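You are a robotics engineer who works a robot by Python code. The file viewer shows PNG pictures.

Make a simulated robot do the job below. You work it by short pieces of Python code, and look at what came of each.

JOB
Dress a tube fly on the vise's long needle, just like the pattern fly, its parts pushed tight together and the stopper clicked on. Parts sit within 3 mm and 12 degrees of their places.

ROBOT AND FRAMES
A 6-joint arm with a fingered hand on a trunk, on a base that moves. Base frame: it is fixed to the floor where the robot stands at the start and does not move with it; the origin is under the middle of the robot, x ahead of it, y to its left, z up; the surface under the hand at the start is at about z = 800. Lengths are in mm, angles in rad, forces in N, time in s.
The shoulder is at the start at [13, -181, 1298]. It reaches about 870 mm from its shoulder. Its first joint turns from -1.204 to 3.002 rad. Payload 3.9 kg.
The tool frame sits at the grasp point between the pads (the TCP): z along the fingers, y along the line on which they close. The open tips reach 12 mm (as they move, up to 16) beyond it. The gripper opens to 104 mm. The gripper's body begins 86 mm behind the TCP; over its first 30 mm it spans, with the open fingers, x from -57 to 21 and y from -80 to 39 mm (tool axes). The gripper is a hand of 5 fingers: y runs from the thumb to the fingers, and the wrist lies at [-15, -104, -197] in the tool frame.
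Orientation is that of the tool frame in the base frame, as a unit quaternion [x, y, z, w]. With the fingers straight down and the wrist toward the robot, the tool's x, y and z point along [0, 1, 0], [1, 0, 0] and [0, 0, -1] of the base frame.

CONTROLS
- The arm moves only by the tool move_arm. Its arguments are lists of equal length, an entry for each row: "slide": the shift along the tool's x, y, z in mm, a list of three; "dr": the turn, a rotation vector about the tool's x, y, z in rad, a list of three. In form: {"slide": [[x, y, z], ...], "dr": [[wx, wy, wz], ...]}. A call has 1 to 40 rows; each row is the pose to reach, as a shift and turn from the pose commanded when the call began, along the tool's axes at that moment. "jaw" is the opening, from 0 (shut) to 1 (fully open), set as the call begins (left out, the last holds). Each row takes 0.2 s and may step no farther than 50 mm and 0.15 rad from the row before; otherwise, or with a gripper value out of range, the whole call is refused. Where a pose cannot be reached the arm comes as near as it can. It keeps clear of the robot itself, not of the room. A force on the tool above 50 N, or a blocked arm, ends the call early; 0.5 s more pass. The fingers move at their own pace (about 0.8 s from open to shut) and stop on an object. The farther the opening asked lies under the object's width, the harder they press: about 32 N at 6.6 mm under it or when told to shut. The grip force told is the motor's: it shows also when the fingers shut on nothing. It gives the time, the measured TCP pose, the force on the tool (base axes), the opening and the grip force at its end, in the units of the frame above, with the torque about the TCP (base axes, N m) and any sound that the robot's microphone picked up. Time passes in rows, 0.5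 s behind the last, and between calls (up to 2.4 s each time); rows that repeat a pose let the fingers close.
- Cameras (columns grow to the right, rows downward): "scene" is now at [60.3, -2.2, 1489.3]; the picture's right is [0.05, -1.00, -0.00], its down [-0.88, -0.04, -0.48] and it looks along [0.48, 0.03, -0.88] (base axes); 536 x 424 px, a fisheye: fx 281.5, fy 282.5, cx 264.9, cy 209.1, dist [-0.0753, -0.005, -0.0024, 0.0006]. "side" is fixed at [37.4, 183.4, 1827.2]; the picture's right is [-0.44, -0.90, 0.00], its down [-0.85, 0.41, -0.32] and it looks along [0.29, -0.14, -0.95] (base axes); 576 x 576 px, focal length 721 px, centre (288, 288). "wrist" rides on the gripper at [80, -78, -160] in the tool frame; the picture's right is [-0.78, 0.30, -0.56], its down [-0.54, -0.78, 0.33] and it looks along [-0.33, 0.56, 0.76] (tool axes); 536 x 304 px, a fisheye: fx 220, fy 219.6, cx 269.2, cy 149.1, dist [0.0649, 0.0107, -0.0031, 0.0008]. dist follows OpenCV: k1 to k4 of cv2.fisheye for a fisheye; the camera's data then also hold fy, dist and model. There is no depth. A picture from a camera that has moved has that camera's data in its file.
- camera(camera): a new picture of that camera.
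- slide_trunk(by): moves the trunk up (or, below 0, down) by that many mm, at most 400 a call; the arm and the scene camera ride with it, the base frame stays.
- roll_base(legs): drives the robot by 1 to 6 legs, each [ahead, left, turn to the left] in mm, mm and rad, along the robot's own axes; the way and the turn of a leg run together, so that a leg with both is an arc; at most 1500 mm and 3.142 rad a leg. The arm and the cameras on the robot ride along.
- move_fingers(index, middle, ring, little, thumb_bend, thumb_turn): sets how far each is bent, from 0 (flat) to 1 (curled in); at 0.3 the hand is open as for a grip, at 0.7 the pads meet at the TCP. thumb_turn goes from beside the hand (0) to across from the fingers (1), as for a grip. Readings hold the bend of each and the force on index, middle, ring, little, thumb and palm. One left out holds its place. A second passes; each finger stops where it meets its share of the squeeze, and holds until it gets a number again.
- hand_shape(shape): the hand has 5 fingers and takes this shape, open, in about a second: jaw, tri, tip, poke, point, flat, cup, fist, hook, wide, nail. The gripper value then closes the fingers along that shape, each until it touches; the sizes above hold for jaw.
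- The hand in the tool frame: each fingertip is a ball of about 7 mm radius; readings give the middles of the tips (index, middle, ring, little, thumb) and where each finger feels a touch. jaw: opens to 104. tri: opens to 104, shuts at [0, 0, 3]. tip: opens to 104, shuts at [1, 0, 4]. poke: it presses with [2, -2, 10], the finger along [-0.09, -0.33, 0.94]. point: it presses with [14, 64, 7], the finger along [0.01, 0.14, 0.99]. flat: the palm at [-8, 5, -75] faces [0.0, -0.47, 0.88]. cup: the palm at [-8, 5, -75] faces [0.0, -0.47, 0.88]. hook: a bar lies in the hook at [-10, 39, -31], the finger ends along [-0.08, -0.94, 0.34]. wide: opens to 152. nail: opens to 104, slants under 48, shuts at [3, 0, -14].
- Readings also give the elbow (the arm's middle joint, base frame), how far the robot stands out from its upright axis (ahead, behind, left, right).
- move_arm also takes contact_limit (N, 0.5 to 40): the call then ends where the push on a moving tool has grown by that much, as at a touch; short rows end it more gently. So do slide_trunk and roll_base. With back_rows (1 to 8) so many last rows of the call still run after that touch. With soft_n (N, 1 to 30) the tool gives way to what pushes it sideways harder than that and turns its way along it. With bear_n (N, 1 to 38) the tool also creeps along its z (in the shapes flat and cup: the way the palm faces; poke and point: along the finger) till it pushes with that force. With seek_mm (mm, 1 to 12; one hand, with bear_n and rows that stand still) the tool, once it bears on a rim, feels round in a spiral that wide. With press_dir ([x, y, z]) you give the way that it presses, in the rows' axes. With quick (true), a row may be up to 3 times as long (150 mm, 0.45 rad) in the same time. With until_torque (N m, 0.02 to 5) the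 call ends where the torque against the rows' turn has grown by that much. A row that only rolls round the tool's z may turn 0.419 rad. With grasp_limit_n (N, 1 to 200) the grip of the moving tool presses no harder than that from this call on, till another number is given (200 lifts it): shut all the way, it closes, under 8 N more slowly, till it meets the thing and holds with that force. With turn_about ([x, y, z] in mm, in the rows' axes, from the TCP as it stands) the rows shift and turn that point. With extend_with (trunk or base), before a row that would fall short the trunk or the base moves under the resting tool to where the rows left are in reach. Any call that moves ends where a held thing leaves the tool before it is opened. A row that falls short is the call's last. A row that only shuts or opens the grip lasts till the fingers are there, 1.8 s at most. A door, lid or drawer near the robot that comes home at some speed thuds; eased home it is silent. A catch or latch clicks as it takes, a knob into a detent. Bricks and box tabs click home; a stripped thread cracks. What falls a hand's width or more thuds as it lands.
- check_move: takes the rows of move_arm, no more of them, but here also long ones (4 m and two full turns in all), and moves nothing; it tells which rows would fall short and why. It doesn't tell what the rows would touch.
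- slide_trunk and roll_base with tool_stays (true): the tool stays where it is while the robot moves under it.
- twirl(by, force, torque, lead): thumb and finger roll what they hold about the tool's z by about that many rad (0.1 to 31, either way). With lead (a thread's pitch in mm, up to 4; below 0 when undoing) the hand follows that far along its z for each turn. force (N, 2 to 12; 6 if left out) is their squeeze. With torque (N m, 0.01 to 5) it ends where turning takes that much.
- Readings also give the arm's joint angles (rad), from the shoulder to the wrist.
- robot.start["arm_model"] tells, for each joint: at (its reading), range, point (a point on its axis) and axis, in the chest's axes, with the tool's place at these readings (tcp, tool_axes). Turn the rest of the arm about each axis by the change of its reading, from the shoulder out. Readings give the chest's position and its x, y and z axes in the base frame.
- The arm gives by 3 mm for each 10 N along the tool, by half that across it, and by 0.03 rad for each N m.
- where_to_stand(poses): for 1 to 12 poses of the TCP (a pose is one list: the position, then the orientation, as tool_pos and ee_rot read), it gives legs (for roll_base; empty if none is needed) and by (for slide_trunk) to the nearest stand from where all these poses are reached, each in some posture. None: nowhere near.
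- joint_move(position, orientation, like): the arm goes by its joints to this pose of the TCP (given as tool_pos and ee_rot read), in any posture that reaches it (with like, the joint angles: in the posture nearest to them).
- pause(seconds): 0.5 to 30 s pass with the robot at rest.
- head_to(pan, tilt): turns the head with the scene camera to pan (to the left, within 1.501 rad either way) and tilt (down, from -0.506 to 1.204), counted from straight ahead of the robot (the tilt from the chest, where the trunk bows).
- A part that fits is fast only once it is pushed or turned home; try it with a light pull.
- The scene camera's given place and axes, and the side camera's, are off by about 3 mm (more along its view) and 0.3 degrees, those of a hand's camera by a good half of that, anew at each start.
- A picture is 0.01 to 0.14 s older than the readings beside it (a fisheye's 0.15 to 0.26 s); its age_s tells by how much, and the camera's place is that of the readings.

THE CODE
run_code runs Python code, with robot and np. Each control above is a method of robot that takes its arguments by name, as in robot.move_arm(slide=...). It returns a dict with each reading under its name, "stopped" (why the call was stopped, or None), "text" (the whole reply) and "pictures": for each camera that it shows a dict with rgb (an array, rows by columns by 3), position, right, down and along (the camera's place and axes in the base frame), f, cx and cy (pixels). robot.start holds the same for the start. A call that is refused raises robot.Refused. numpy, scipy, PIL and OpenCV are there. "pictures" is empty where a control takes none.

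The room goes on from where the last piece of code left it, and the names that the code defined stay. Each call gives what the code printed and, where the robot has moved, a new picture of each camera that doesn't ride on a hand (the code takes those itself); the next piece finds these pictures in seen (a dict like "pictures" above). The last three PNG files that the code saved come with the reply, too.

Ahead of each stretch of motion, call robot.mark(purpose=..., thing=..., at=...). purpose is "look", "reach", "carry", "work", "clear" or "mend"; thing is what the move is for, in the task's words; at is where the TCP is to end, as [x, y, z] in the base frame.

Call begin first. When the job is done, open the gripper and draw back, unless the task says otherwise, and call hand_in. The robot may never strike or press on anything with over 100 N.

Request:
begin()

```text
The code runs in /workdir/runs/start0.
time: 0.0
tool_pos: [374.1, -283.1, 1066.4]
ee_rot: [0.707, 0.707, 0.0, -0.001]
force: [0.1, 1.4, 0.9]
moment: [0.02, -0.02, 0.0]
grip_width: 103.5
grip_force: 0.1
shape: jaw
bend: [0.3, 0.3, 0.3, 0.3, 0.3, 0.97]
finger forces: [0.1, 0.1, 0.1, 0.0, 0.0, 0.1]
fingertips: [[5.0, 58.7, 2.8], [-11.5, 59.0, 3.8], [-27.9, 58.7, -0.4], [-43.3, 57.0, -19.7], [0.2, -58.6, 1.7]]
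joint angles: [0.112, 1.337, 0.0, 2.248, -2.094, 1.29, -2.456]
elbow: [49.2, -501.7, 1224.1]
trunk travel left (down, up): [-400.0, 57.0]
robot x, y, heading: [-0.6, -1.6, 0.002]
stands out: [449.0, 284.0, 284.0, 583.0]
chest position: [-28.0, -4.5, 1297.0]
chest axes: [[1.0, 0.0, -0.0098], [0.0, 1.0, 0.0036], [0.0098, -0.0036, 0.9999]]
head pan, tilt: [0.049, 1.059]
at 0 s; pictures: scene, side
```

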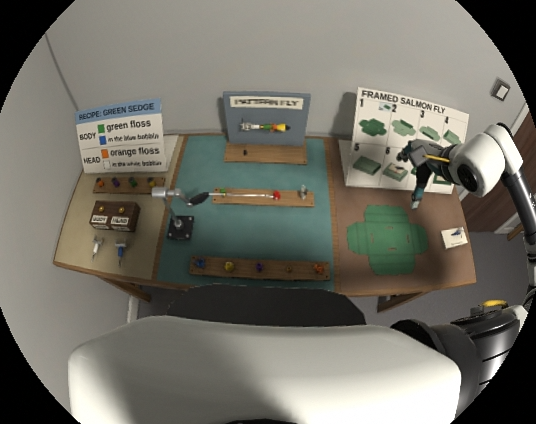

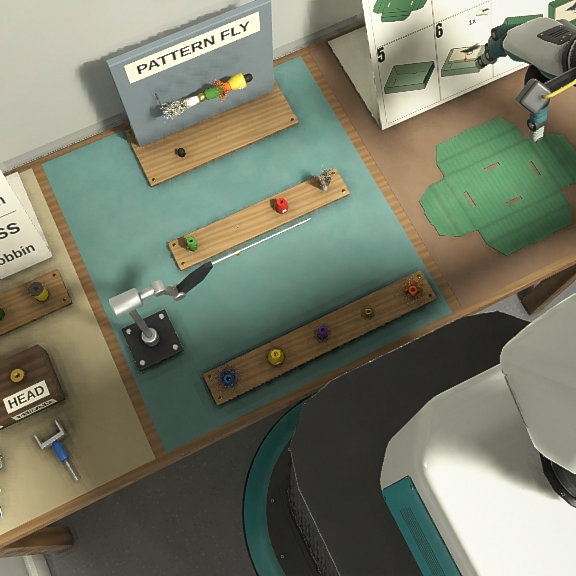

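```python
from PIL import Image
import cv2, json
print(robot.start.keys())
for k,v in robot.start.items():
    if k not in ('pictures','text'): print(k, v)
for k,v in robot.start['pictures'].items():
    print(k, {a:b for a,b in v.items() if a!='rgb'})
def crop(p, box, s, name, interp=Image.LANCZOS):
    im=Image.fromarray(p['rgb'] if isinstance(p,dict) else p).crop(box)
    im=im.resize((int(im.width*s),int(im.height*s)),interp); im.save(name)
S=robot.start['pictures']
crop(S['side'],(130,50,290,190),7,'a.png')
crop(S['side'],(100,150,360,380),4,'b.png')
crop(S['side'],(190,255,450,415),4.5,'c.png')
```

```text
dict_keys(['stopped', 'text', 'time', 'tool_pos', 'ee_rot', 'force', 'moment', 'grip_width', 'grip_force', 'shape', 'bend', 'finger forces', 'fingertips', 'joint angles', 'elbow', 'trunk travel left (down, up)', 'robot x, y, heading', 'stands out', 'chest position', 'chest axes', 'head pan, tilt', 'pictures', 'arm_model'])
stopped None
time 0.0
tool_pos [374.1, -283.1, 1066.4]
ee_rot [0.707, 0.707, 0.0, -0.001]
force [0.1, 1.4, 0.9]
moment [0.02, -0.02, 0.0]
grip_width 103.5
grip_force 0.1
shape jaw
bend [0.3, 0.3, 0.3, 0.3, 0.3, 0.97]
finger forces [0.1, 0.1, 0.1, 0.0, 0.0, 0.1]
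fingertips [[5.0, 58.7, 2.8], [-11.5, 59.0, 3.8], [-27.9, 58.7, -0.4], [-43.3, 57.0, -19.7], [0.2, -58.6, 1.7]]
joint angles [0.112, 1.337, 0.0, 2.248, -2.094, 1.29, -2.456]
elbow [49.2, -501.7, 1224.1]
trunk travel left (down, up) [-400.0, 57.0]
robot x, y, heading [-0.6, -1.6, 0.002]
stands out [449.0, 284.0, 284.0, 583.0]
chest position [-28.0, -4.5, 1297.0]
chest axes [[1.0, 0.0, -0.0098], [0.0, 1.0, 0.0036], [0.0098, -0.0036, 0.9999]]
head pan, tilt [0.049, 1.059]
arm_model {'at': [0.11188, 1.33622, 0.0, 2.24816, -2.09492, 1.2898, -2.45515], 'range': [[-1.15192, 2.96706], [-0.40143, 2.56563], [0.0, 0.0], [0.03491, 2.51327], [-2.86234, 2.86234], [-2.00713, 2.00713], [-3.00197, 3.00197]], 'point': [[39.9, -106.9, 1.5], [39.9, -176.6, 1.7], [42.4, -273.3, -20.9], [78.1, -498.8, -70.3], [170.9, -462.2, -51.2], [296.1, -288.8, -28.0], [329.6, -289.1, -71.6]], 'axis': [[0.0, -1.0, 0.0036], [-0.9937, -0.0004, -0.1118], [0.0, 0.0, 0.0], [-0.1088, -0.229, 0.9673], [0.7581, 0.6103, 0.2297], [-0.5023, 0.7711, -0.3912], [0.6099, -0.0048, -0.7925]], 'slides': [False, False, False, False, False, False, False], 'tcp': [402.5, -275.0, -224.3], 'tool_axes': [[-0.0001, 1.0, -0.0061], [0.9999, 0.0001, 0.0102], [0.0102, -0.0061, -0.9999]]}
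scene {'position': array([  60.3,   -2.2, 1489.3]), 'right': array([ 0.0483, -0.9988, -0.0041]), 'down': array([-0.8762, -0.0404, -0.4802]), 'along': array([ 0.4795,  0.0268, -0.8772]), 'f': 281.5, 'cx': 264.9, 'cy': 209.1, 'fy': 282.5, 'dist': array([-0.0753, -0.005 , -0.0024,  0.0006]), 'model': 'fisheye', 'age_s': 0.196}
wrist {'position': array([ 295.7, -201.3, 1225.1]), 'right': array([ 0.2947, -0.7771,  0.5562]), 'down': array([-0.777 , -0.5336, -0.3338]), 'along': array([ 0.5562, -0.3337, -0.7611]), 'f': 220.0, 'cx': 269.2, 'cy': 149.1, 'fy': 219.6, 'dist': array([ 0.0649,  0.0107, -0.0031,  0.0008]), 'model': 'fisheye', 'age_s': 0.188}
side {'position': array([  37.4,  183.4, 1827.2]), 'right': array([-0.4382, -0.8989,  0.    ]), 'down': array([-0.8508,  0.4147, -0.3228]), 'along': array([ 0.2902, -0.1414, -0.9465]), 'f': 720.8, 'cx': 288.0, 'cy': 288.0, 'age_s': 0.033}
at 0 s; pictures: a.png, b.png, c.png
```

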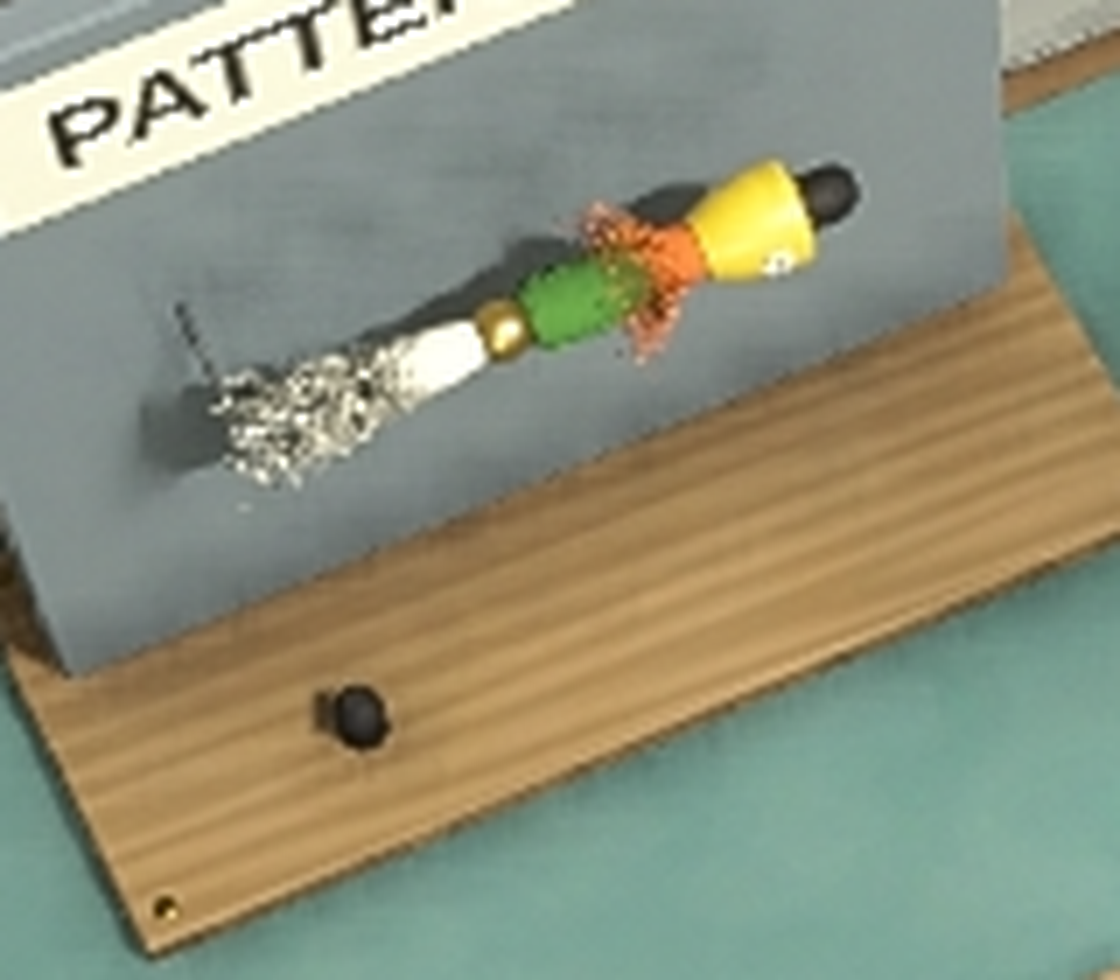

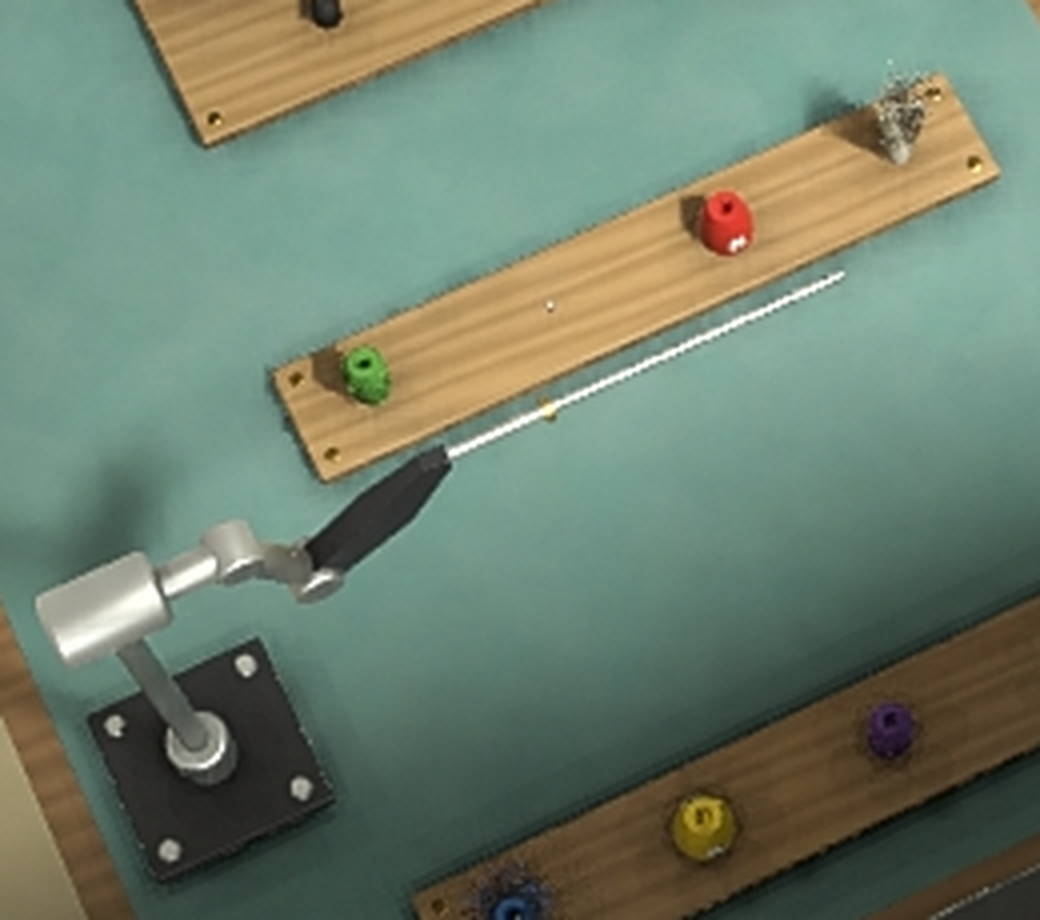

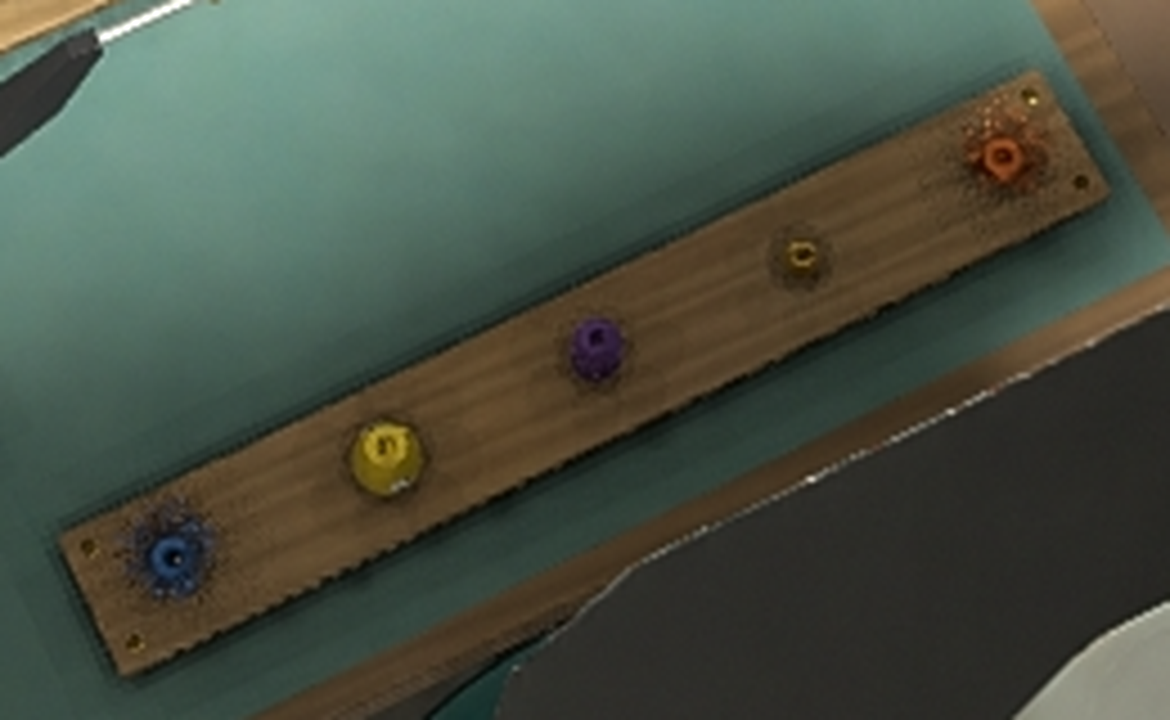

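```python
crop(S['scene'],(205,85,335,175),9,'a.png')
crop(S['scene'],(140,165,340,290),6,'b.png')
crop(S['wrist'],(0,0,536,304),2.2,'c.png')
```

```text
at 0 s; pictures: a.png, b.png, c.png
```

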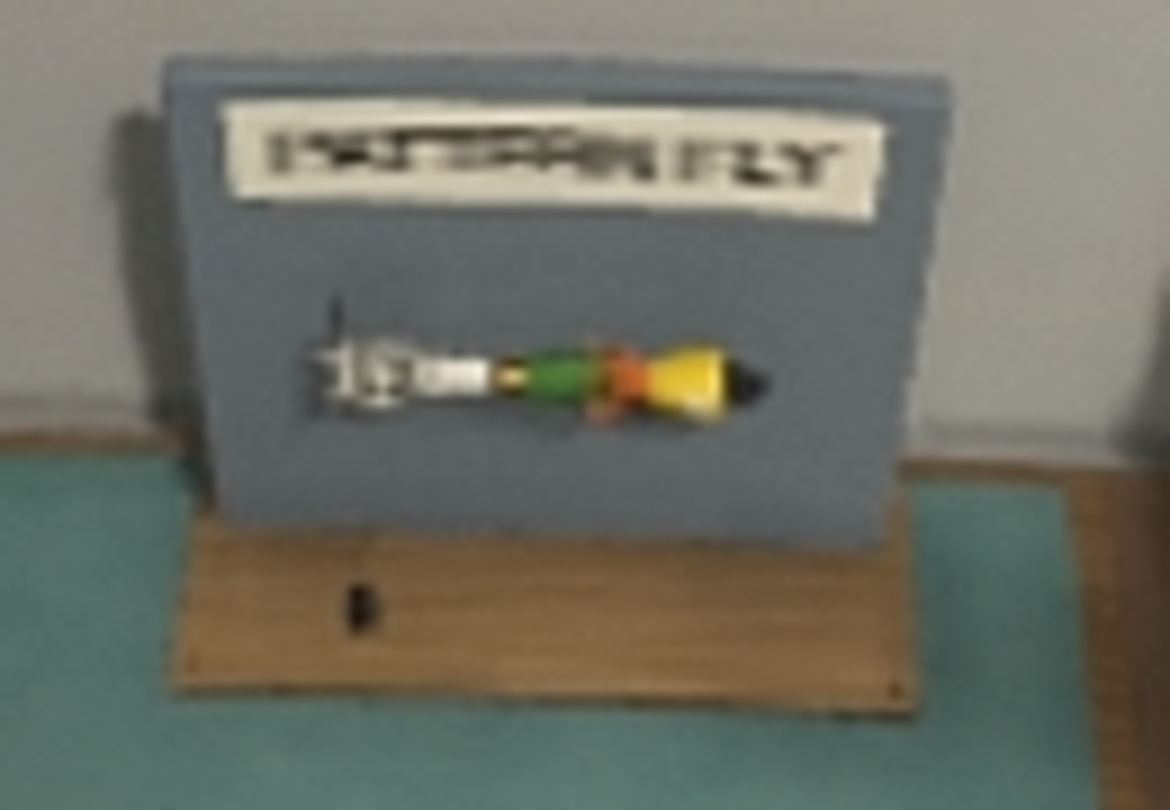

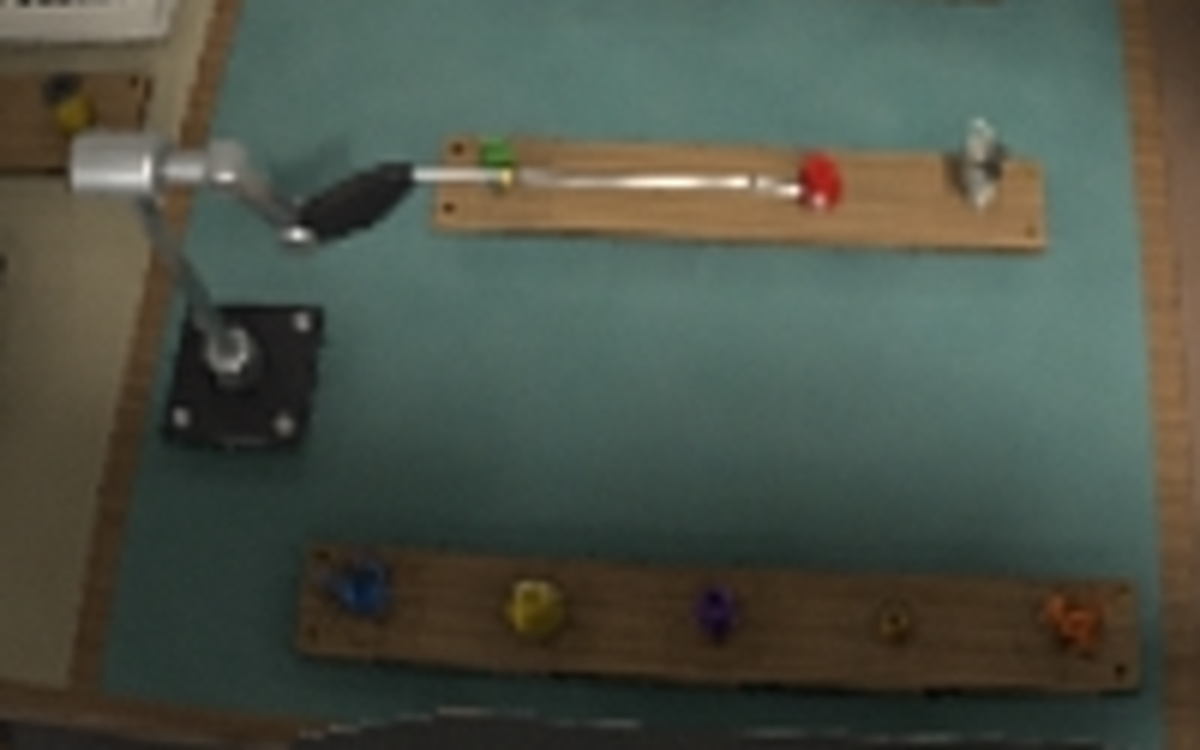

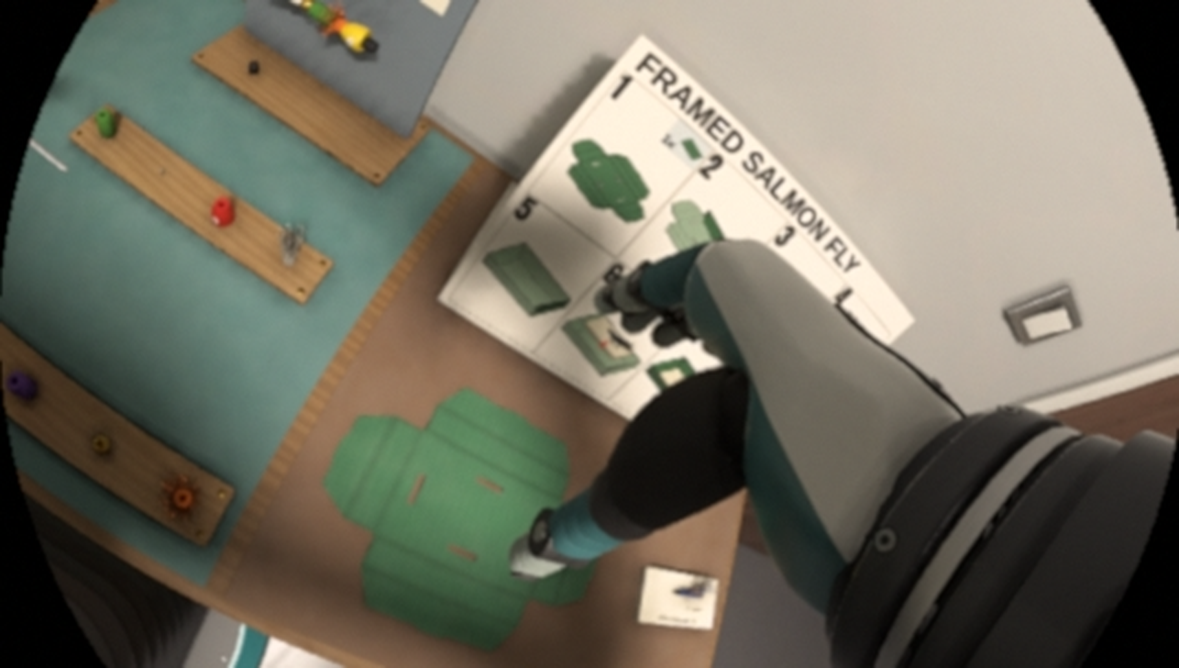

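```python
from scipy.spatial.transform import Rotation as Rot
from scipy.optimize import least_squares
np.set_printoptions(precision=2, suppress=True, linewidth=150)
def camR(p):
    M=np.array([p['right'],p['down'],p['along']],float)
    u,s,vt=np.linalg.svd(M); return u@vt
def proj(p,X):
    X=np.atleast_2d(np.array(X,float))
    c=(X-np.array(p['position']))@camR(p).T
    if p.get('model')=='fisheye':
        r=np.hypot(c[:,0],c[:,1]); th=np.arctan2(r,c[:,2]); k=p['dist']
        td=th*(1+k[0]*th**2+k[1]*th**4+k[2]*th**6+k[3]*th**8)
        s=td/np.maximum(r,1e-9)
        uv=np.c_[p['f']*c[:,0]*s+p['cx'],p['fy']*c[:,1]*s+p['cy']]
    else:
        uv=np.c_[p['f']*c[:,0]/c[:,2]+p['cx'],p['f']*c[:,1]/c[:,2]+p['cy']]
    return uv if len(uv)>1 else uv[0]
def ray(p,uv):
    if p.get('model')=='fisheye':
        x=(uv[0]-p['cx'])/p['f']; y=(uv[1]-p['cy'])/p['fy']; td=np.hypot(x,y); th=td; k=p['dist']
        for i in range(30):
            f=th*(1+k[0]*th**2+k[1]*th**4+k[2]*th**6+k[3]*th**8)-td
            th-=f/(1+3*k[0]*th**2+5*k[1]*th**4+7*k[2]*th**6+9*k[3]*th**8)
        d=np.array([x/max(td,1e-9)*np.sin(th),y/max(td,1e-9)*np.sin(th),np.cos(th)])
    else:
        d=np.array([(uv[0]-p['cx'])/p['f'],(uv[1]-p['cy'])/p['f'],1]); d/=np.linalg.norm(d)
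    return np.array(p['position'],float), camR(p).T@d
def tri(obs):
    A=np.zeros((3,3));b=np.zeros(3)
    for p,uv in obs:
        o,d=ray(p,uv); M=np.eye(3)-np.outer(d,d); A+=M;b+=M@o
    X=np.linalg.solve(A,b)
    r=least_squares(lambda X:np.concatenate([proj(p,X)-np.array(uv) for p,uv in obs]),X)
    return r.x, r.fun
def onz(p,uv,z):
    o,d=ray(p,uv); return o+d*(z-o[2])/d[2]
def c2p(box,s,x,y): # crop px -> image px (pixel centres at integers)
    return (box[0]+(x+.5)/s-.5, box[1]+(y+.5)/s-.5)
sa=lambda x,y:(S['side'],c2p((130,50),7,x,y))
sb=lambda x,y:(S['side'],c2p((100,150),4,x,y))
sc=lambda x,y:(S['side'],c2p((190,255),4.5,x,y))
ea=lambda x,y:(S['scene'],c2p((205,85),9,x,y))
eb=lambda x,y:(S['scene'],c2p((140,165),6,x,y))
w=lambda x,y:(S['wrist'],c2p((0,0),2.2,x,y))
pts={'tip':[sb(843,275),eb(800,190),w(66,168)],
'collar':[sb(548,410),eb(507,177)],
'jaw':[sb(448,455),eb(413,174)],
'green':[sb(367,376),eb(497,160),w(106,123)],
'red':[sb(727,224),eb(821,182),w(222,211)],
'tailbase':[sb(899,156),eb(980,200),w(289,260)],
'pin':[sb(549,305),w(162,171)],
'stopper':[sa(360,716),ea(361,607),w(254,68)],
'blue':[sc(172,560),eb(365,590)],
'yellow':[sc(387,457),eb(536,608)],
'purple':[sc(597,348),eb(716,612),w(21,385)],
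'gold':[sc(801,255),eb(893,622),w(101,443)],
'orange':[sc(1002,158),eb(1075,624),w(182,497)],
'screwA':[sb(295,379),eb(458,148)],
'screwB':[sb(332,455),eb(447,208),w(79,134)],
'screwC':[sb(975,164),eb(1031,232),w(303,291)],
'screwD':[sc(1081,182),eb(1121,669),w(200,535)],
'pstop':[sa(830,194),ea(745,384),w(370,45)],
'pbead':[sa(503,329),ea(510,376)],
'pyellow':[sa(755,226),ea(690,382),w(354,36)],
}
for k,v in pts.items():
    X,r=tri(v); print(k,X,r)
```

```text
tip [367.05  -7.12 987.21] [-1.29  0.25  2.41 -0.34 -0.49  0.25]
collar [ 358.96   97.01 1003.14] [-0.09  0.55  0.55 -0.75]
jaw [ 359.14  130.55 1002.69] [-0.06  0.5   0.49 -0.71]
green [471.31 134.24 826.69] [-0.77 -0.07  1.96  0.87 -0.47 -0.37]
red [469.94 -15.18 823.11] [-0.55 -0.05  1.26  0.27 -0.35 -0.02]
tailbase [470.05 -89.47 815.84] [-0.55 -0.12  1.   -0.27 -0.44  0.43]
pin [471.18  58.66 816.68] [ 0.06  0.14  0.12 -0.16]
stopper [625.38  85.99 817.49] [-0.51  0.4   1.64  0.49  0.02 -0.66]
blue [256.85 169.36 839.84] [-0.02 -0.11 -0.07  0.2 ]
yellow [255.72  96.19 843.17] [ 0.05  0.36  0.24 -0.59]
purple [262.66  20.4  827.31] [-0.95  0.3   1.87 -0.3  -0.38  0.26]
gold [263.66 -54.12 818.9 ] [-1.35  0.31  2.43 -0.22 -0.42  0.41]
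orange [ 263.48 -128.07  822.9 ] [-1.26  0.09  1.55 -0.35 -0.16  0.79]
screwA [479.48 158.3  830.05] [-0.05  0.31  0.35 -0.48]
screwB [453.91 158.17 811.13] [-0.68  0.18  2.    0.75 -0.32 -0.58]
screwC [ 455.47 -115.28  811.96] [-0.68  0.05  1.51 -0.02 -0.38  0.12]
screwD [ 246.33 -150.69  812.91] [-0.9   0.44  1.95 -0.22 -0.22  0.09]
pstop [629.19 -39.43 930.31] [-0.55  0.82  1.37  0.34  0.65 -0.74]
pbead [624.37  35.63 938.14] [-0.22  0.41  0.7  -0.59]
pyellow [629.23 -22.18 929.41] [-0.55  1.01  1.35  0.48  0.93 -0.96]
at 0 s; pictures: none, as the robot has not moved
```

```python
r1=robot.camera(camera='side'); r2=robot.camera(camera='side')
print(r1.keys(), r1['text'])
a=r1['pictures']['side']['rgb'].astype(float); b=r2['pictures']['side']['rgb'].astype(float)
print(np.abs(a-b).mean(), np.abs(a-S['side']['rgb']).mean())
AM=robot.start['arm_model']
idx=[0,1,3,4,5,6]
def fk_chest(q,links=False):
    R=np.eye(3); t=np.zeros(3); P=[]
    for i in range(7):
        p=np.array(AM['point'][i]); P.append(R@p+t)
        if i==2: continue
        Ri=Rot.from_rotvec(np.array(AM['axis'][i])/np.linalg.norm(AM['axis'][i])*(q[i]-AM['at'][i])).as_matrix()
        t=t+R@(p-Ri@p); R=R@Ri
    T=R@np.array(AM['tcp'])+t; Rt=R@np.array(AM['tool_axes']).T
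    return (T,Rt,P) if links else (T,Rt)
C0=np.array(robot.start['chest position']); CA0=np.array(robot.start['chest axes']).T
T,Rt,P=fk_chest(robot.start['joint angles'],True)
print(C0+CA0@T, CA0@Rt); print([C0+CA0@p for p in P])
def Rx(a): return Rot.from_rotvec([np.radians(a),0,0]).as_matrix()
def Ry(a): return Rot.from_rotvec([0,np.radians(a),0]).as_matrix()
def Rz(a): return Rot.from_rotvec([0,0,np.radians(a)]).as_matrix()
R0=np.array([[0,1,0],[1,0,0],[0,0,-1.]]).T
lo=np.array([AM['range'][i][0] for i in idx]); hi=np.array([AM['range'][i][1] for i in idx])
def ik(pos,R,q0,C=C0,CA=CA0):
    pc=CA.T@(np.array(pos)-C); Rc=CA.T@R
    def f(x):
        q=np.zeros(7); q[idx]=x; T,Rt=fk_chest(q)
        return np.r_[T-pc,200*Rot.from_matrix(Rt@Rc.T).as_rotvec()]
    r=least_squares(f,np.clip(np.array(q0)[idx],lo+1e-3,hi-1e-3),bounds=(lo,hi))
    q=np.zeros(7); q[idx]=r.x
    return q,np.linalg.norm(r.fun)
q0=robot.start['joint angles']
for name,pos,R in [('tail',[470,-89,822],Rx(45)@R0),('gold',[263,-54,820],Rx(45)@R0),('green',[470,134,825],Rx(45)@R0),('yellow',[260,96,825],Rx(45)@R0),('orange',[263,-128,825],Rx(45)@R0),('tip',[365,-30,985],Rx(-45)@R0),('end',[365,100,985],Rx(-45)@R0),('tip-30',[365,-30,985],Ry(-30)@Rx(-45)@R0),('end-30',[365,100,985],Ry(-30)@Rx(-45)@R0),('stop',[625,86,820],R0),('stoptip',[365,-10,985],Rx(90)@R0)]:
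    q,e=ik(pos,R,q0); T,Rt,P=fk_chest(q,True)
    print(name,q,round(e,1),'elbow',C0+CA0@P[3],'wrist',C0+CA0@P[5])
```

```text
dict_keys(['stopped', 'text', 'taken', 'pictures']) taken
0.7982574588477366 0.7973080230838477
[ 372.17 -278.84 1067.88] [[-0.  1. -0.]
 [ 1.  0. -0.]
 [-0. -0. -1.]]
[array([  11.91, -111.41, 1297.72]), array([  11.92, -181.11, 1297.67]), array([  14.19, -277.74, 1274.78]), array([  49.39, -503.11, 1224.4 ]), array([ 142.39, -466.58, 1242.7 ]), array([ 267.83, -293.27, 1265.23]), array([ 300.88, -293.42, 1221.28])]
tail [ 0.05  0.23  0.    1.51 -2.27  0.91 -3.  ] 31.5 elbow [  55.07 -255.4   976.64] wrist [ 358.92 -217.09  978.39]
gold [-0.54  0.26  0.    2.   -2.27  0.78 -3.  ] 27.4 elbow [-131.06 -266.45 1010.05] wrist [ 164.04 -191.37  977.36]
green [ 0.1  -0.32  0.    1.39 -2.79  0.85 -3.  ] 25.3 elbow [ 70.28 -77.6  987.31] wrist [369.59  -3.02 973.38]
yellow [-0.47 -0.27  0.    1.98 -2.67  1.07 -3.  ] 65.3 elbow [-109.25  -92.85 1001.06] wrist [197.77 -71.5  986.31]
orange [-0.59  0.55  0.    1.96 -2.03  0.61 -3.  ] 26.7 elbow [-121.98 -354.28 1047.6 ] wrist [ 160.44 -258.18  981.94]
tip [ 0.02  0.3   0.    2.51 -2.86  1.78 -3.  ] 184.2 elbow [  45.39 -279.49  982.  ] wrist [ 231.52 -152.15 1193.5 ]
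end [ 0.16 -0.05  0.    2.29 -2.86  1.92 -3.  ] 255.7 elbow [  90.89 -166.16  975.2 ] wrist [ 295.7  -115.45 1201.19]
tip-30 [-0.19  0.42  0.    2.51 -2.86  1.21 -3.  ] 195.1 elbow [ -19.71 -316.47  995.81] wrist [ 203.79 -165.09 1146.55]
end-30 [-0.23  0.13  0.    2.51 -2.86  1.24 -3.  ] 268.5 elbow [ -38.06 -224.67  972.02] wrist [ 199.76 -134.54 1147.82]
stop [ 1.03 -0.19  0.    0.03 -2.86  0.47 -3.  ] 88.6 elbow [ 305.07 -119.75 1153.53] wrist [ 548.95   -5.18 1001.91]
stoptip [-0.24  0.12  0.    1.83 -1.6   0.9  -3.  ] 26.8 elbow [ -42.09 -219.88  972.06] wrist [ 260.83 -205.71 1003.19]
at 0 s; pictures: none, as the robot has not moved
```

```python
rng=np.random.default_rng(0)
def ikall(pos,R,C=C0,CA=CA0,n=30):
    out=[]
    for i in range(n):
        q=np.zeros(7); q[idx]=rng.uniform(lo,hi)
        q,e=ik(pos,R,q,C,CA)
        if e<0.5 and not any(np.abs(q-o).max()<0.02 for o in out): out.append(q)
    return out
import time; t0=time.time()
for name,pos,R in [('start',robot.start['tool_pos'],R0),('tail',[470,-89,822],Rx(45)@R0),('gold',[263,-54,820],Rx(45)@R0),('green',[470,134,825],Rx(45)@R0),('yellow',[260,96,825],Rx(45)@R0),('orange',[263,-128,825],Rx(45)@R0),('tip',[365,-30,985],Rx(-45)@R0),('end',[365,100,985],Rx(-45)@R0),('stop',[625,86,820],R0),('stoptip',[365,-10,985],Rx(90)@R0)]:
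    print(name)
    for q in ikall(pos,R,n=20):
        T,Rt,P=fk_chest(q,True)
        print('   ',q,'elbow',C0+CA0@P[3],'wrist',C0+CA0@P[5])
print(time.time()-t0)
```

```text
start
    [-0.34  2.25  0.    2.23 -2.09  0.51 -1.79] elbow [ 110.43 -438.4  1483.54] wrist [ 269.72 -298.09 1263.68]
    [ 0.09  1.37  0.    2.23 -2.08  1.25 -2.45] elbow [  47.13 -505.23 1233.16] wrist [ 269.75 -298.11 1263.7 ]
tail
    [ 0.05  0.03  0.    1.7   0.74 -1.05  0.14] elbow [  54.72 -192.5   968.3 ] wrist [ 365.58 -239.11  950.87]
    [ 0.07  0.23  0.    1.35 -2.01  0.86  2.95] elbow [  61.87 -255.64  977.68] wrist [ 365.66 -239.16  950.91]
gold
    [-0.57 -0.12  0.    2.21  0.7  -1.01 -0.01] elbow [-144.49 -142.6  1006.97] wrist [ 158.55 -204.1   948.87]
green
yellow
    [-0.61 -0.37  0.    1.87 -2.41  0.81  2.7 ] elbow [-141.82  -60.14 1028.99] wrist [155.63 -54.16 953.9 ]
orange
    [-0.61  0.29  0.    2.21  0.91 -0.81  0.16] elbow [-149.29 -275.65 1022.85] wrist [ 158.56 -278.1   953.87]
    [-0.59  0.48  0.    1.83 -1.69  0.6   2.83] elbow [-128.88 -334.13 1038.42] wrist [ 158.64 -278.16  953.91]
tip
end
stop
    [ 0.79 -0.33  0.    0.63  2.69  0.83 -2.77] elbow [ 253.78  -72.66 1097.15] wrist [ 520.67   70.97 1017.33]
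stoptip
    [-0.29  0.07  0.    2.15  1.42 -0.92  0.35] elbow [ -56.05 -204.14  973.18] wrist [ 260.57 -207.24  969.98]
    [-0.25  0.07  0.    1.72 -1.42  0.92  3.  ] elbow [ -44.28 -203.1   970.86] wrist [ 260.6  -207.29  969.42]
21.1151442527771
at 0 s; pictures: none, as the robot has not moved
```

```python
def bright(rgb,g=0.6): return (255*(rgb/255.)**g).astype(np.uint8)
crop(bright(S['scene']['rgb']),(0,0,536,424),2.4,'a.png')
crop(bright(S['side']['rgb']),(0,0,576,576),2,'b.png')
for uv in [(165,458),(452,317),(0,545),(300,58),(45,163)]:
    print(uv,onz(S['side'],uv,800))
for uv in [(55,263),(160,285),(335,296),(476,283),(128,322),(150,300),(380,312),(405,297)]:
    print(uv,onz(S['scene'],uv,800),onz(S['scene'],uv,0))
```

```text
(165, 458) [202.43 293.67 800.  ]
(452, 317) [ 204.68 -169.1   800.  ]
(0, 545) [194.06 537.17 800.  ]
(300, 58) [ 712.51 -168.21  800.  ]
(45, 163) [712.71 286.87 800.  ]
(55, 263) [198.97 713.85 800.  ] [ 359.92 1544.89    0.  ]
(160, 285) [196.66 284.86 800.  ] [354.91 618.01   0.  ]
(335, 296) [ 195.9  -170.29  800.  ] [ 353.28 -365.38    0.  ]
(476, 283) [ 195.33 -682.12  800.  ] [  352.04 -1471.24     0.  ]
(128, 322) [ 77.32 368.32 800.  ] [ 97.07 798.35   0.  ]
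(150, 300) [151.17 308.35 800.  ] [256.64 668.78   0.  ]
(380, 312) [ 146.95 -295.16  800.  ] [ 247.51 -635.16    0.  ]
(405, 297) [ 182.6  -376.11  800.  ] [ 324.54 -810.08    0.  ]
at 0 s; pictures: a.png, b.png
```

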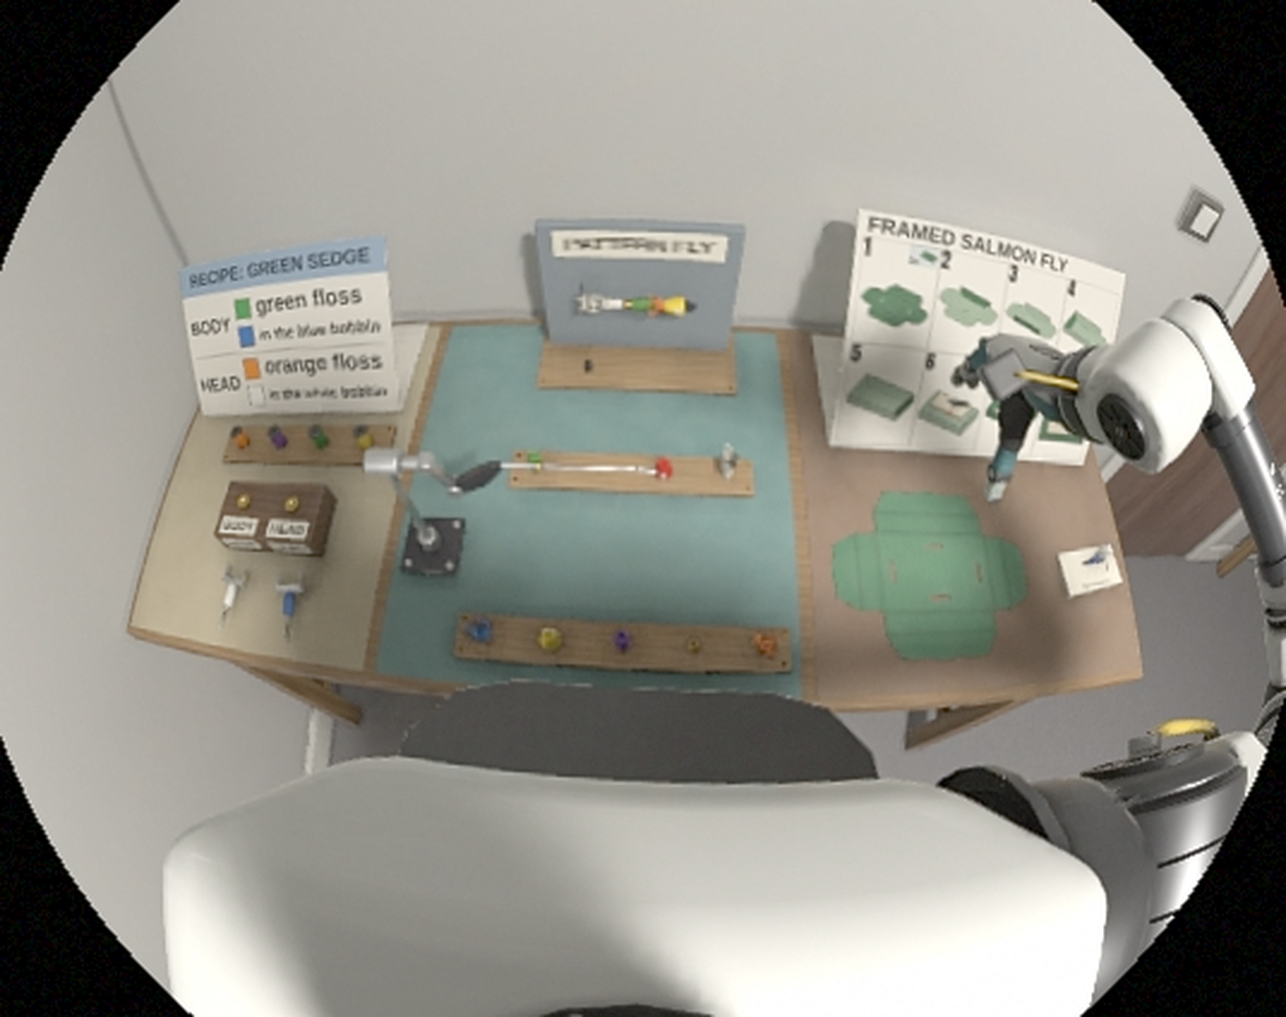

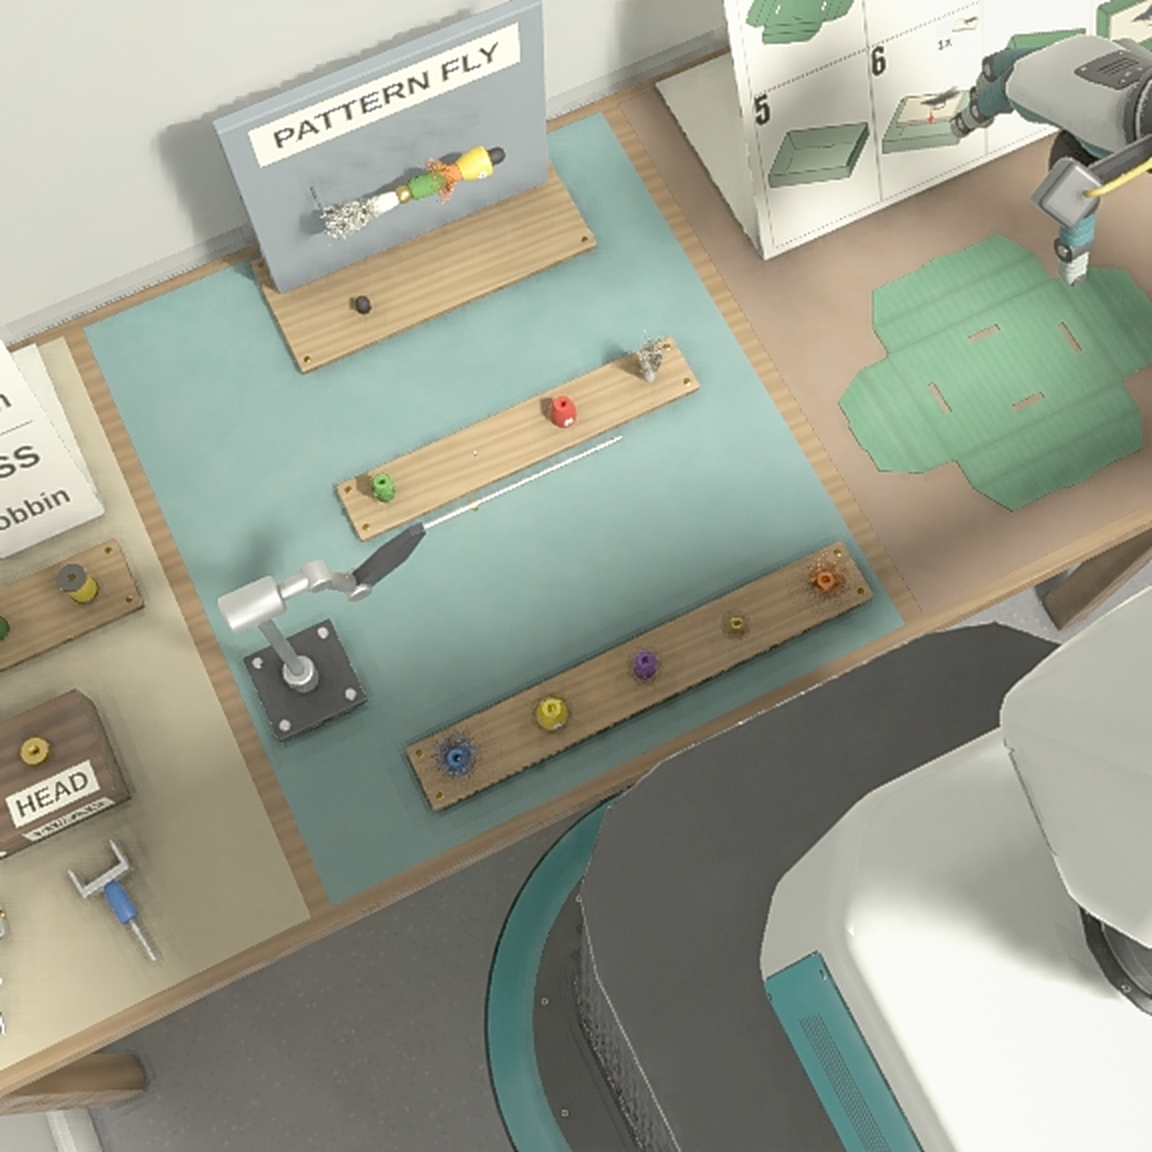

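```python
AX=np.array([np.array(AM['axis'][i])/np.linalg.norm(AM['axis'][i]) for i in idx]); PT=np.array([AM['point'][i] for i in idx]); AT=np.array(AM['at'])[idx]
TC=np.array(AM['tcp']); TA=np.array(AM['tool_axes']).T; u_,s_,v_=np.linalg.svd(TA); TA=u_@v_
def skew(a): return np.array([[0,-a[2],a[1]],[a[2],0,-a[0]],[-a[1],a[0],0]])
KK=[skew(a) for a in AX]
def fkb(Q):
    n=len(Q); R=np.tile(np.eye(3),(n,1,1)); t=np.zeros((n,3)); Ps=[];As=[]
    for i in range(6):
        Ps.append(R@PT[i]+t); As.append(R@AX[i])
        th=(Q[:,i]-AT[i])[:,None,None]
        Ri=np.eye(3)+np.sin(th)*KK[i]+(1-np.cos(th))*(KK[i]@KK[i])
        t=t+np.einsum('nij,nj->ni',R,PT[i]-Ri@PT[i]); R=R@Ri
    return R@TC+t,R@TA,np.stack(Ps,1),np.stack(As,1)
def ikb(pc,Rc,Q,it=40):
    Q=Q.copy()
    for k in range(it):
        T,Rt,Ps,As=fkb(Q)
        e=np.c_[pc-T,200*Rot.from_matrix(Rc@Rt.transpose(0,2,1)).as_rotvec()]
        J=np.concatenate([np.cross(As,T[:,None]-Ps),200*As],2).transpose(0,2,1)
        dq=np.linalg.solve(J.transpose(0,2,1)@J+25*np.eye(6),(J.transpose(0,2,1)@e[...,None]))[...,0]
        m=np.abs(dq).max(1,keepdims=True); Q+=dq*np.minimum(1,0.4/np.maximum(m,1e-9))
    Q=(Q-(lo+hi)/2+np.pi)%(2*np.pi)-np.pi+(lo+hi)/2
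    return Q,np.linalg.norm(e,axis=1),J
def sols(pos,R,C,CA=CA0,n=60):
    Q=rng.uniform(lo,hi,(n,6)); Q,e,J=ikb(CA.T@(np.array(pos)-C),CA.T@R,Q)
    out=[]
    for q,ee in zip(Q,e):
        if ee<0.5 and not any(np.abs(q-o).max()<0.03 for o in out): out.append(q)
    return [(q,np.minimum(q-lo,hi-q).min()) for q in out]
for by in [0,200,300,400]:
    C=C0+[0,by,0]
    print('BY',by)
    for roll in [-25,0,25,50,75]:
        for nm,y in [('tip',-30),('end',90)]:
            s=[(q,m) for q,m in sols([365,y,987],Ry(-roll)@Rx(-50)@R0,C) if m>-0.15]
            print('  ',roll,nm,[(q.round(2).tolist(),round(m,2)) for q,m in s])
```

```text
BY 0
   -25 tip []
   -25 end []
   0 tip []
   0 end []
   25 tip []
   25 end []
   50 tip []
   50 end []
   75 tip []
   75 end []
BY 200
   -25 tip [([0.08, -0.33, 2.32, 2.17, 1.71, 2.12], np.float64(0.07))]
   -25 end []
   0 tip [([-0.2, -0.4, 2.46, 2.28, 1.21, 2.4], np.float64(0.0))]
   0 end []
   25 tip [([-0.45, -0.42, 2.47, 2.2, 0.66, 2.86], np.float64(-0.02))]
   25 end []
   50 tip [([-0.49, -0.29, 1.96, -2.24, -0.61, 1.46], np.float64(0.11))]
   50 end []
   75 tip [([-0.41, -0.16, 1.73, -2.51, -1.01, 2.06], np.float64(0.24))]
   75 end [([-0.43, -0.51, 1.63, -2.91, -1.1, 2.16], np.float64(-0.11))]
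BY 300
   -25 tip [([0.15, -0.18, 2.04, -0.84, -1.66, -0.79], np.float64(0.22)), ([0.15, 0.36, 2.27, 2.8, 2.01, 2.48], np.float64(-0.0))]
   -25 end [([0.05, -0.47, 2.31, 2.07, 1.6, 2.09], np.float64(-0.07))]
   0 tip [([-0.1, -0.23, 2.2, -0.84, -1.21, -0.51], np.float64(0.17)), ([-0.1, 0.46, 2.44, 2.78, 1.66, 2.89], np.float64(0.08)), ([-1.09, 2.69, 2.45, 0.43, -1.52, 2.04], np.float64(-0.13))]
   0 end []
   25 tip [([-0.35, -0.14, 2.16, -1.1, -0.73, 0.16], np.float64(0.26)), ([-0.36, 0.4, 2.48, 2.45, 1.21, -2.98], np.float64(0.02))]
   25 end []
   50 tip [([-0.5, 0.12, 2.38, 1.8, 0.76, -2.37], np.float64(0.14)), ([-0.46, 0.1, 1.97, -1.77, -0.74, 1.32], np.float64(0.51))]
   50 end [([-0.5, -0.36, 1.96, -2.36, -0.6, 1.52], np.float64(0.04))]
   75 tip [([-0.43, -0.13, 2.05, 0.82, 0.78, -1.35], np.float64(0.27)), ([-0.4, 0.16, 1.72, -2.18, -1.05, 2.02], np.float64(0.56))]
   75 end [([-0.41, -0.22, 1.72, -2.58, -1.02, 2.07], np.float64(0.18))]
BY 400
   -25 tip [([0.11, 0.86, 2.1, -2.97, 1.84, 2.82], np.float64(-0.1)), ([-0.9, 2.3, 2.26, 0.63, -1.18, 1.21], np.float64(0.25)), ([0.11, 0.27, 2.05, -0.4, -1.76, -0.61], np.float64(0.25))]
   -25 end [([0.14, 0.24, 2.29, 2.67, 1.99, 2.39], np.float64(0.01)), ([0.15, -0.27, 2.02, -0.92, -1.62, -0.81], np.float64(0.13))]
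   0 tip [([-0.18, 0.37, 2.2, -0.45, -1.36, -0.17], np.float64(0.31)), ([-1.02, 2.04, 2.31, 0.05, -1.46, 1.5], np.float64(0.14))]
   0 end [([-0.1, 0.31, 2.46, 2.67, 1.63, 2.78], np.float64(0.06)), ([-0.1, -0.35, 2.19, -0.92, -1.15, -0.54], np.float64(0.05))]
   25 tip [([-0.44, 1.09, 2.38, 2.71, 1.37, -2.41], np.float64(0.14)), ([-0.43, 0.47, 2.13, -0.84, -0.95, 0.55], np.float64(0.39)), ([-1.27, 2.07, 2.23, -0.3, -1.76, 1.95], np.float64(-0.12))]
   25 end [([-0.37, 0.24, 2.49, 2.4, 1.13, -3.09], np.float64(-0.08)), ([-0.35, -0.26, 2.15, -1.17, -0.67, 0.14], np.float64(0.15))]
   50 tip [([-0.51, 0.53, 1.9, -1.47, -0.9, 1.46], np.float64(0.61)), ([-0.55, 0.73, 2.3, 2.04, 1.13, -2.06], np.float64(0.21))]
   50 end [([-0.5, -0.02, 2.38, 1.73, 0.66, -2.4], np.float64(0.13)), ([-0.46, 0.02, 1.97, -1.85, -0.7, 1.33], np.float64(0.42))]
   75 tip [([-0.42, 0.46, 1.64, -1.92, -1.13, 2.1], np.float64(0.74)), ([-0.45, 0.35, 2.05, 1.31, 1.0, -1.45], np.float64(0.47))]
   75 end [([-0.42, -0.23, 2.04, 0.69, 0.77, -1.29], np.float64(0.17)), ([-0.4, 0.1, 1.73, -2.24, -1.04, 2.02], np.float64(0.5))]
at 0 s; pictures: none, as the robot has not moved
```

```python
def Rg(psi,a=40): return Rz(psi)@Rx(a)@R0
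def Rth(roll,a=40): return Ry(-roll)@Rx(a-90)@R0
def pose(p,R): return [float(x) for x in p]+Rot.from_matrix(R).as_quat().tolist()
for roll in [0,25,50,70]:
    ps=[pose([365,-30,987],Rth(roll)),pose([365,90,987],Rth(roll))]
    print(roll,robot.where_to_stand(poses=ps)['text'])
    ps+=[pose(p,Rg(-roll)) for p in ([470,-89,822],[263,-54,820],[470,134,825],[260,96,825],[263,-128,825])]
    print(roll,robot.where_to_stand(poses=ps)['text'])
P_start=np.array(robot.start['tool_pos']); R_start=Rot.from_quat(robot.start['ee_rot']).as_matrix()
def rows(path,P=None,R=None):
    return dict(slide=[(R.T@(np.array(p)-P)).round(3).tolist() for p,_ in path], dr=[Rot.from_matrix(R.T@r).as_rotvec().round(5).tolist() for _,r in path])
off=np.array([-100,380,0])
path=[(np.array([470,-89,900])-off,Rg(-50)),(np.array([470,-89,822])-off,Rg(-50)),(np.array([470,-89,900])-off,Rg(-50)),(np.array([365,-40,987])-off,Rth(50)),(np.array([365,90,987])-off,Rth(50))]
r=robot.check_move(**rows(path,P_start,R_start)); print(r)
```

```text
0 legs: [[0.0, 375.0, 0.0]]
by: 0.0
0 legs: None
by: None
25 legs: [[-225.0, 375.0, 0.0]]
by: 0.0
25 legs: [[-150.0, -75.0, 0.0], [0.0, 0.0, 1.047]]
by: 0.0
50 legs: [[-225.0, 225.0, 0.0], [0.0, 0.0, 0.262]]
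by: 0.0
50 legs: [[-150.0, 0.0, 0.0], [0.0, 0.0, 1.047]]
by: 0.0
70 legs: [[-150.0, 375.0, 0.0]]
by: 0.0
70 legs: [[-150.0, 300.0, 0.0], [0.0, 0.0, 0.262]]
by: 0.0
{'stopped': None, 'text': 'would fall short: row 4, 5 (row 4: joint 4 at its end (1 is at the shoulder); short by 100.0 mm and 1.117 rad; no clear posture reaches the last pose from here; it does with the base 71.0 mm ahead and 71.0 to the left; it does with the tool turned by [0.227, 0.122, 0.052] rad about the base axes; with extend_with the robot looks for a place from which the rows are in reach)\nfingertips at the last pose, as now bent (base frame): [[507.0, -286.0, 1028.0], [498.0, -298.0, 1037.0], [486.0, -306.0, 1047.0], [467.0, -301.0, 1061.0], [428.0, -289.0, 942.0]]', 'would fall short': 'row 4, 5 (row 4: joint 4 at its end (1 is at the shoulder); short by 100.0 mm and 1.117 rad; no clear posture reaches the last pose from here; it does with the base 71.0 mm ahead and 71.0 to the left; it does with the tool turned by [0.227, 0.122, 0.052] rad about the base axes; with extend_with the robot looks for a place from which the rows are in reach)', 'fingertips at the last pose, as now bent (base frame)': [[507.0, -286.0, 1028.0], [498.0, -298.0, 1037.0], [486.0, -306.0, 1047.0], [467.0, -301.0, 1061.0], [428.0, -289.0, 942.0]], 'pictures': {}}
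at 0 s; pictures: scene, side
```

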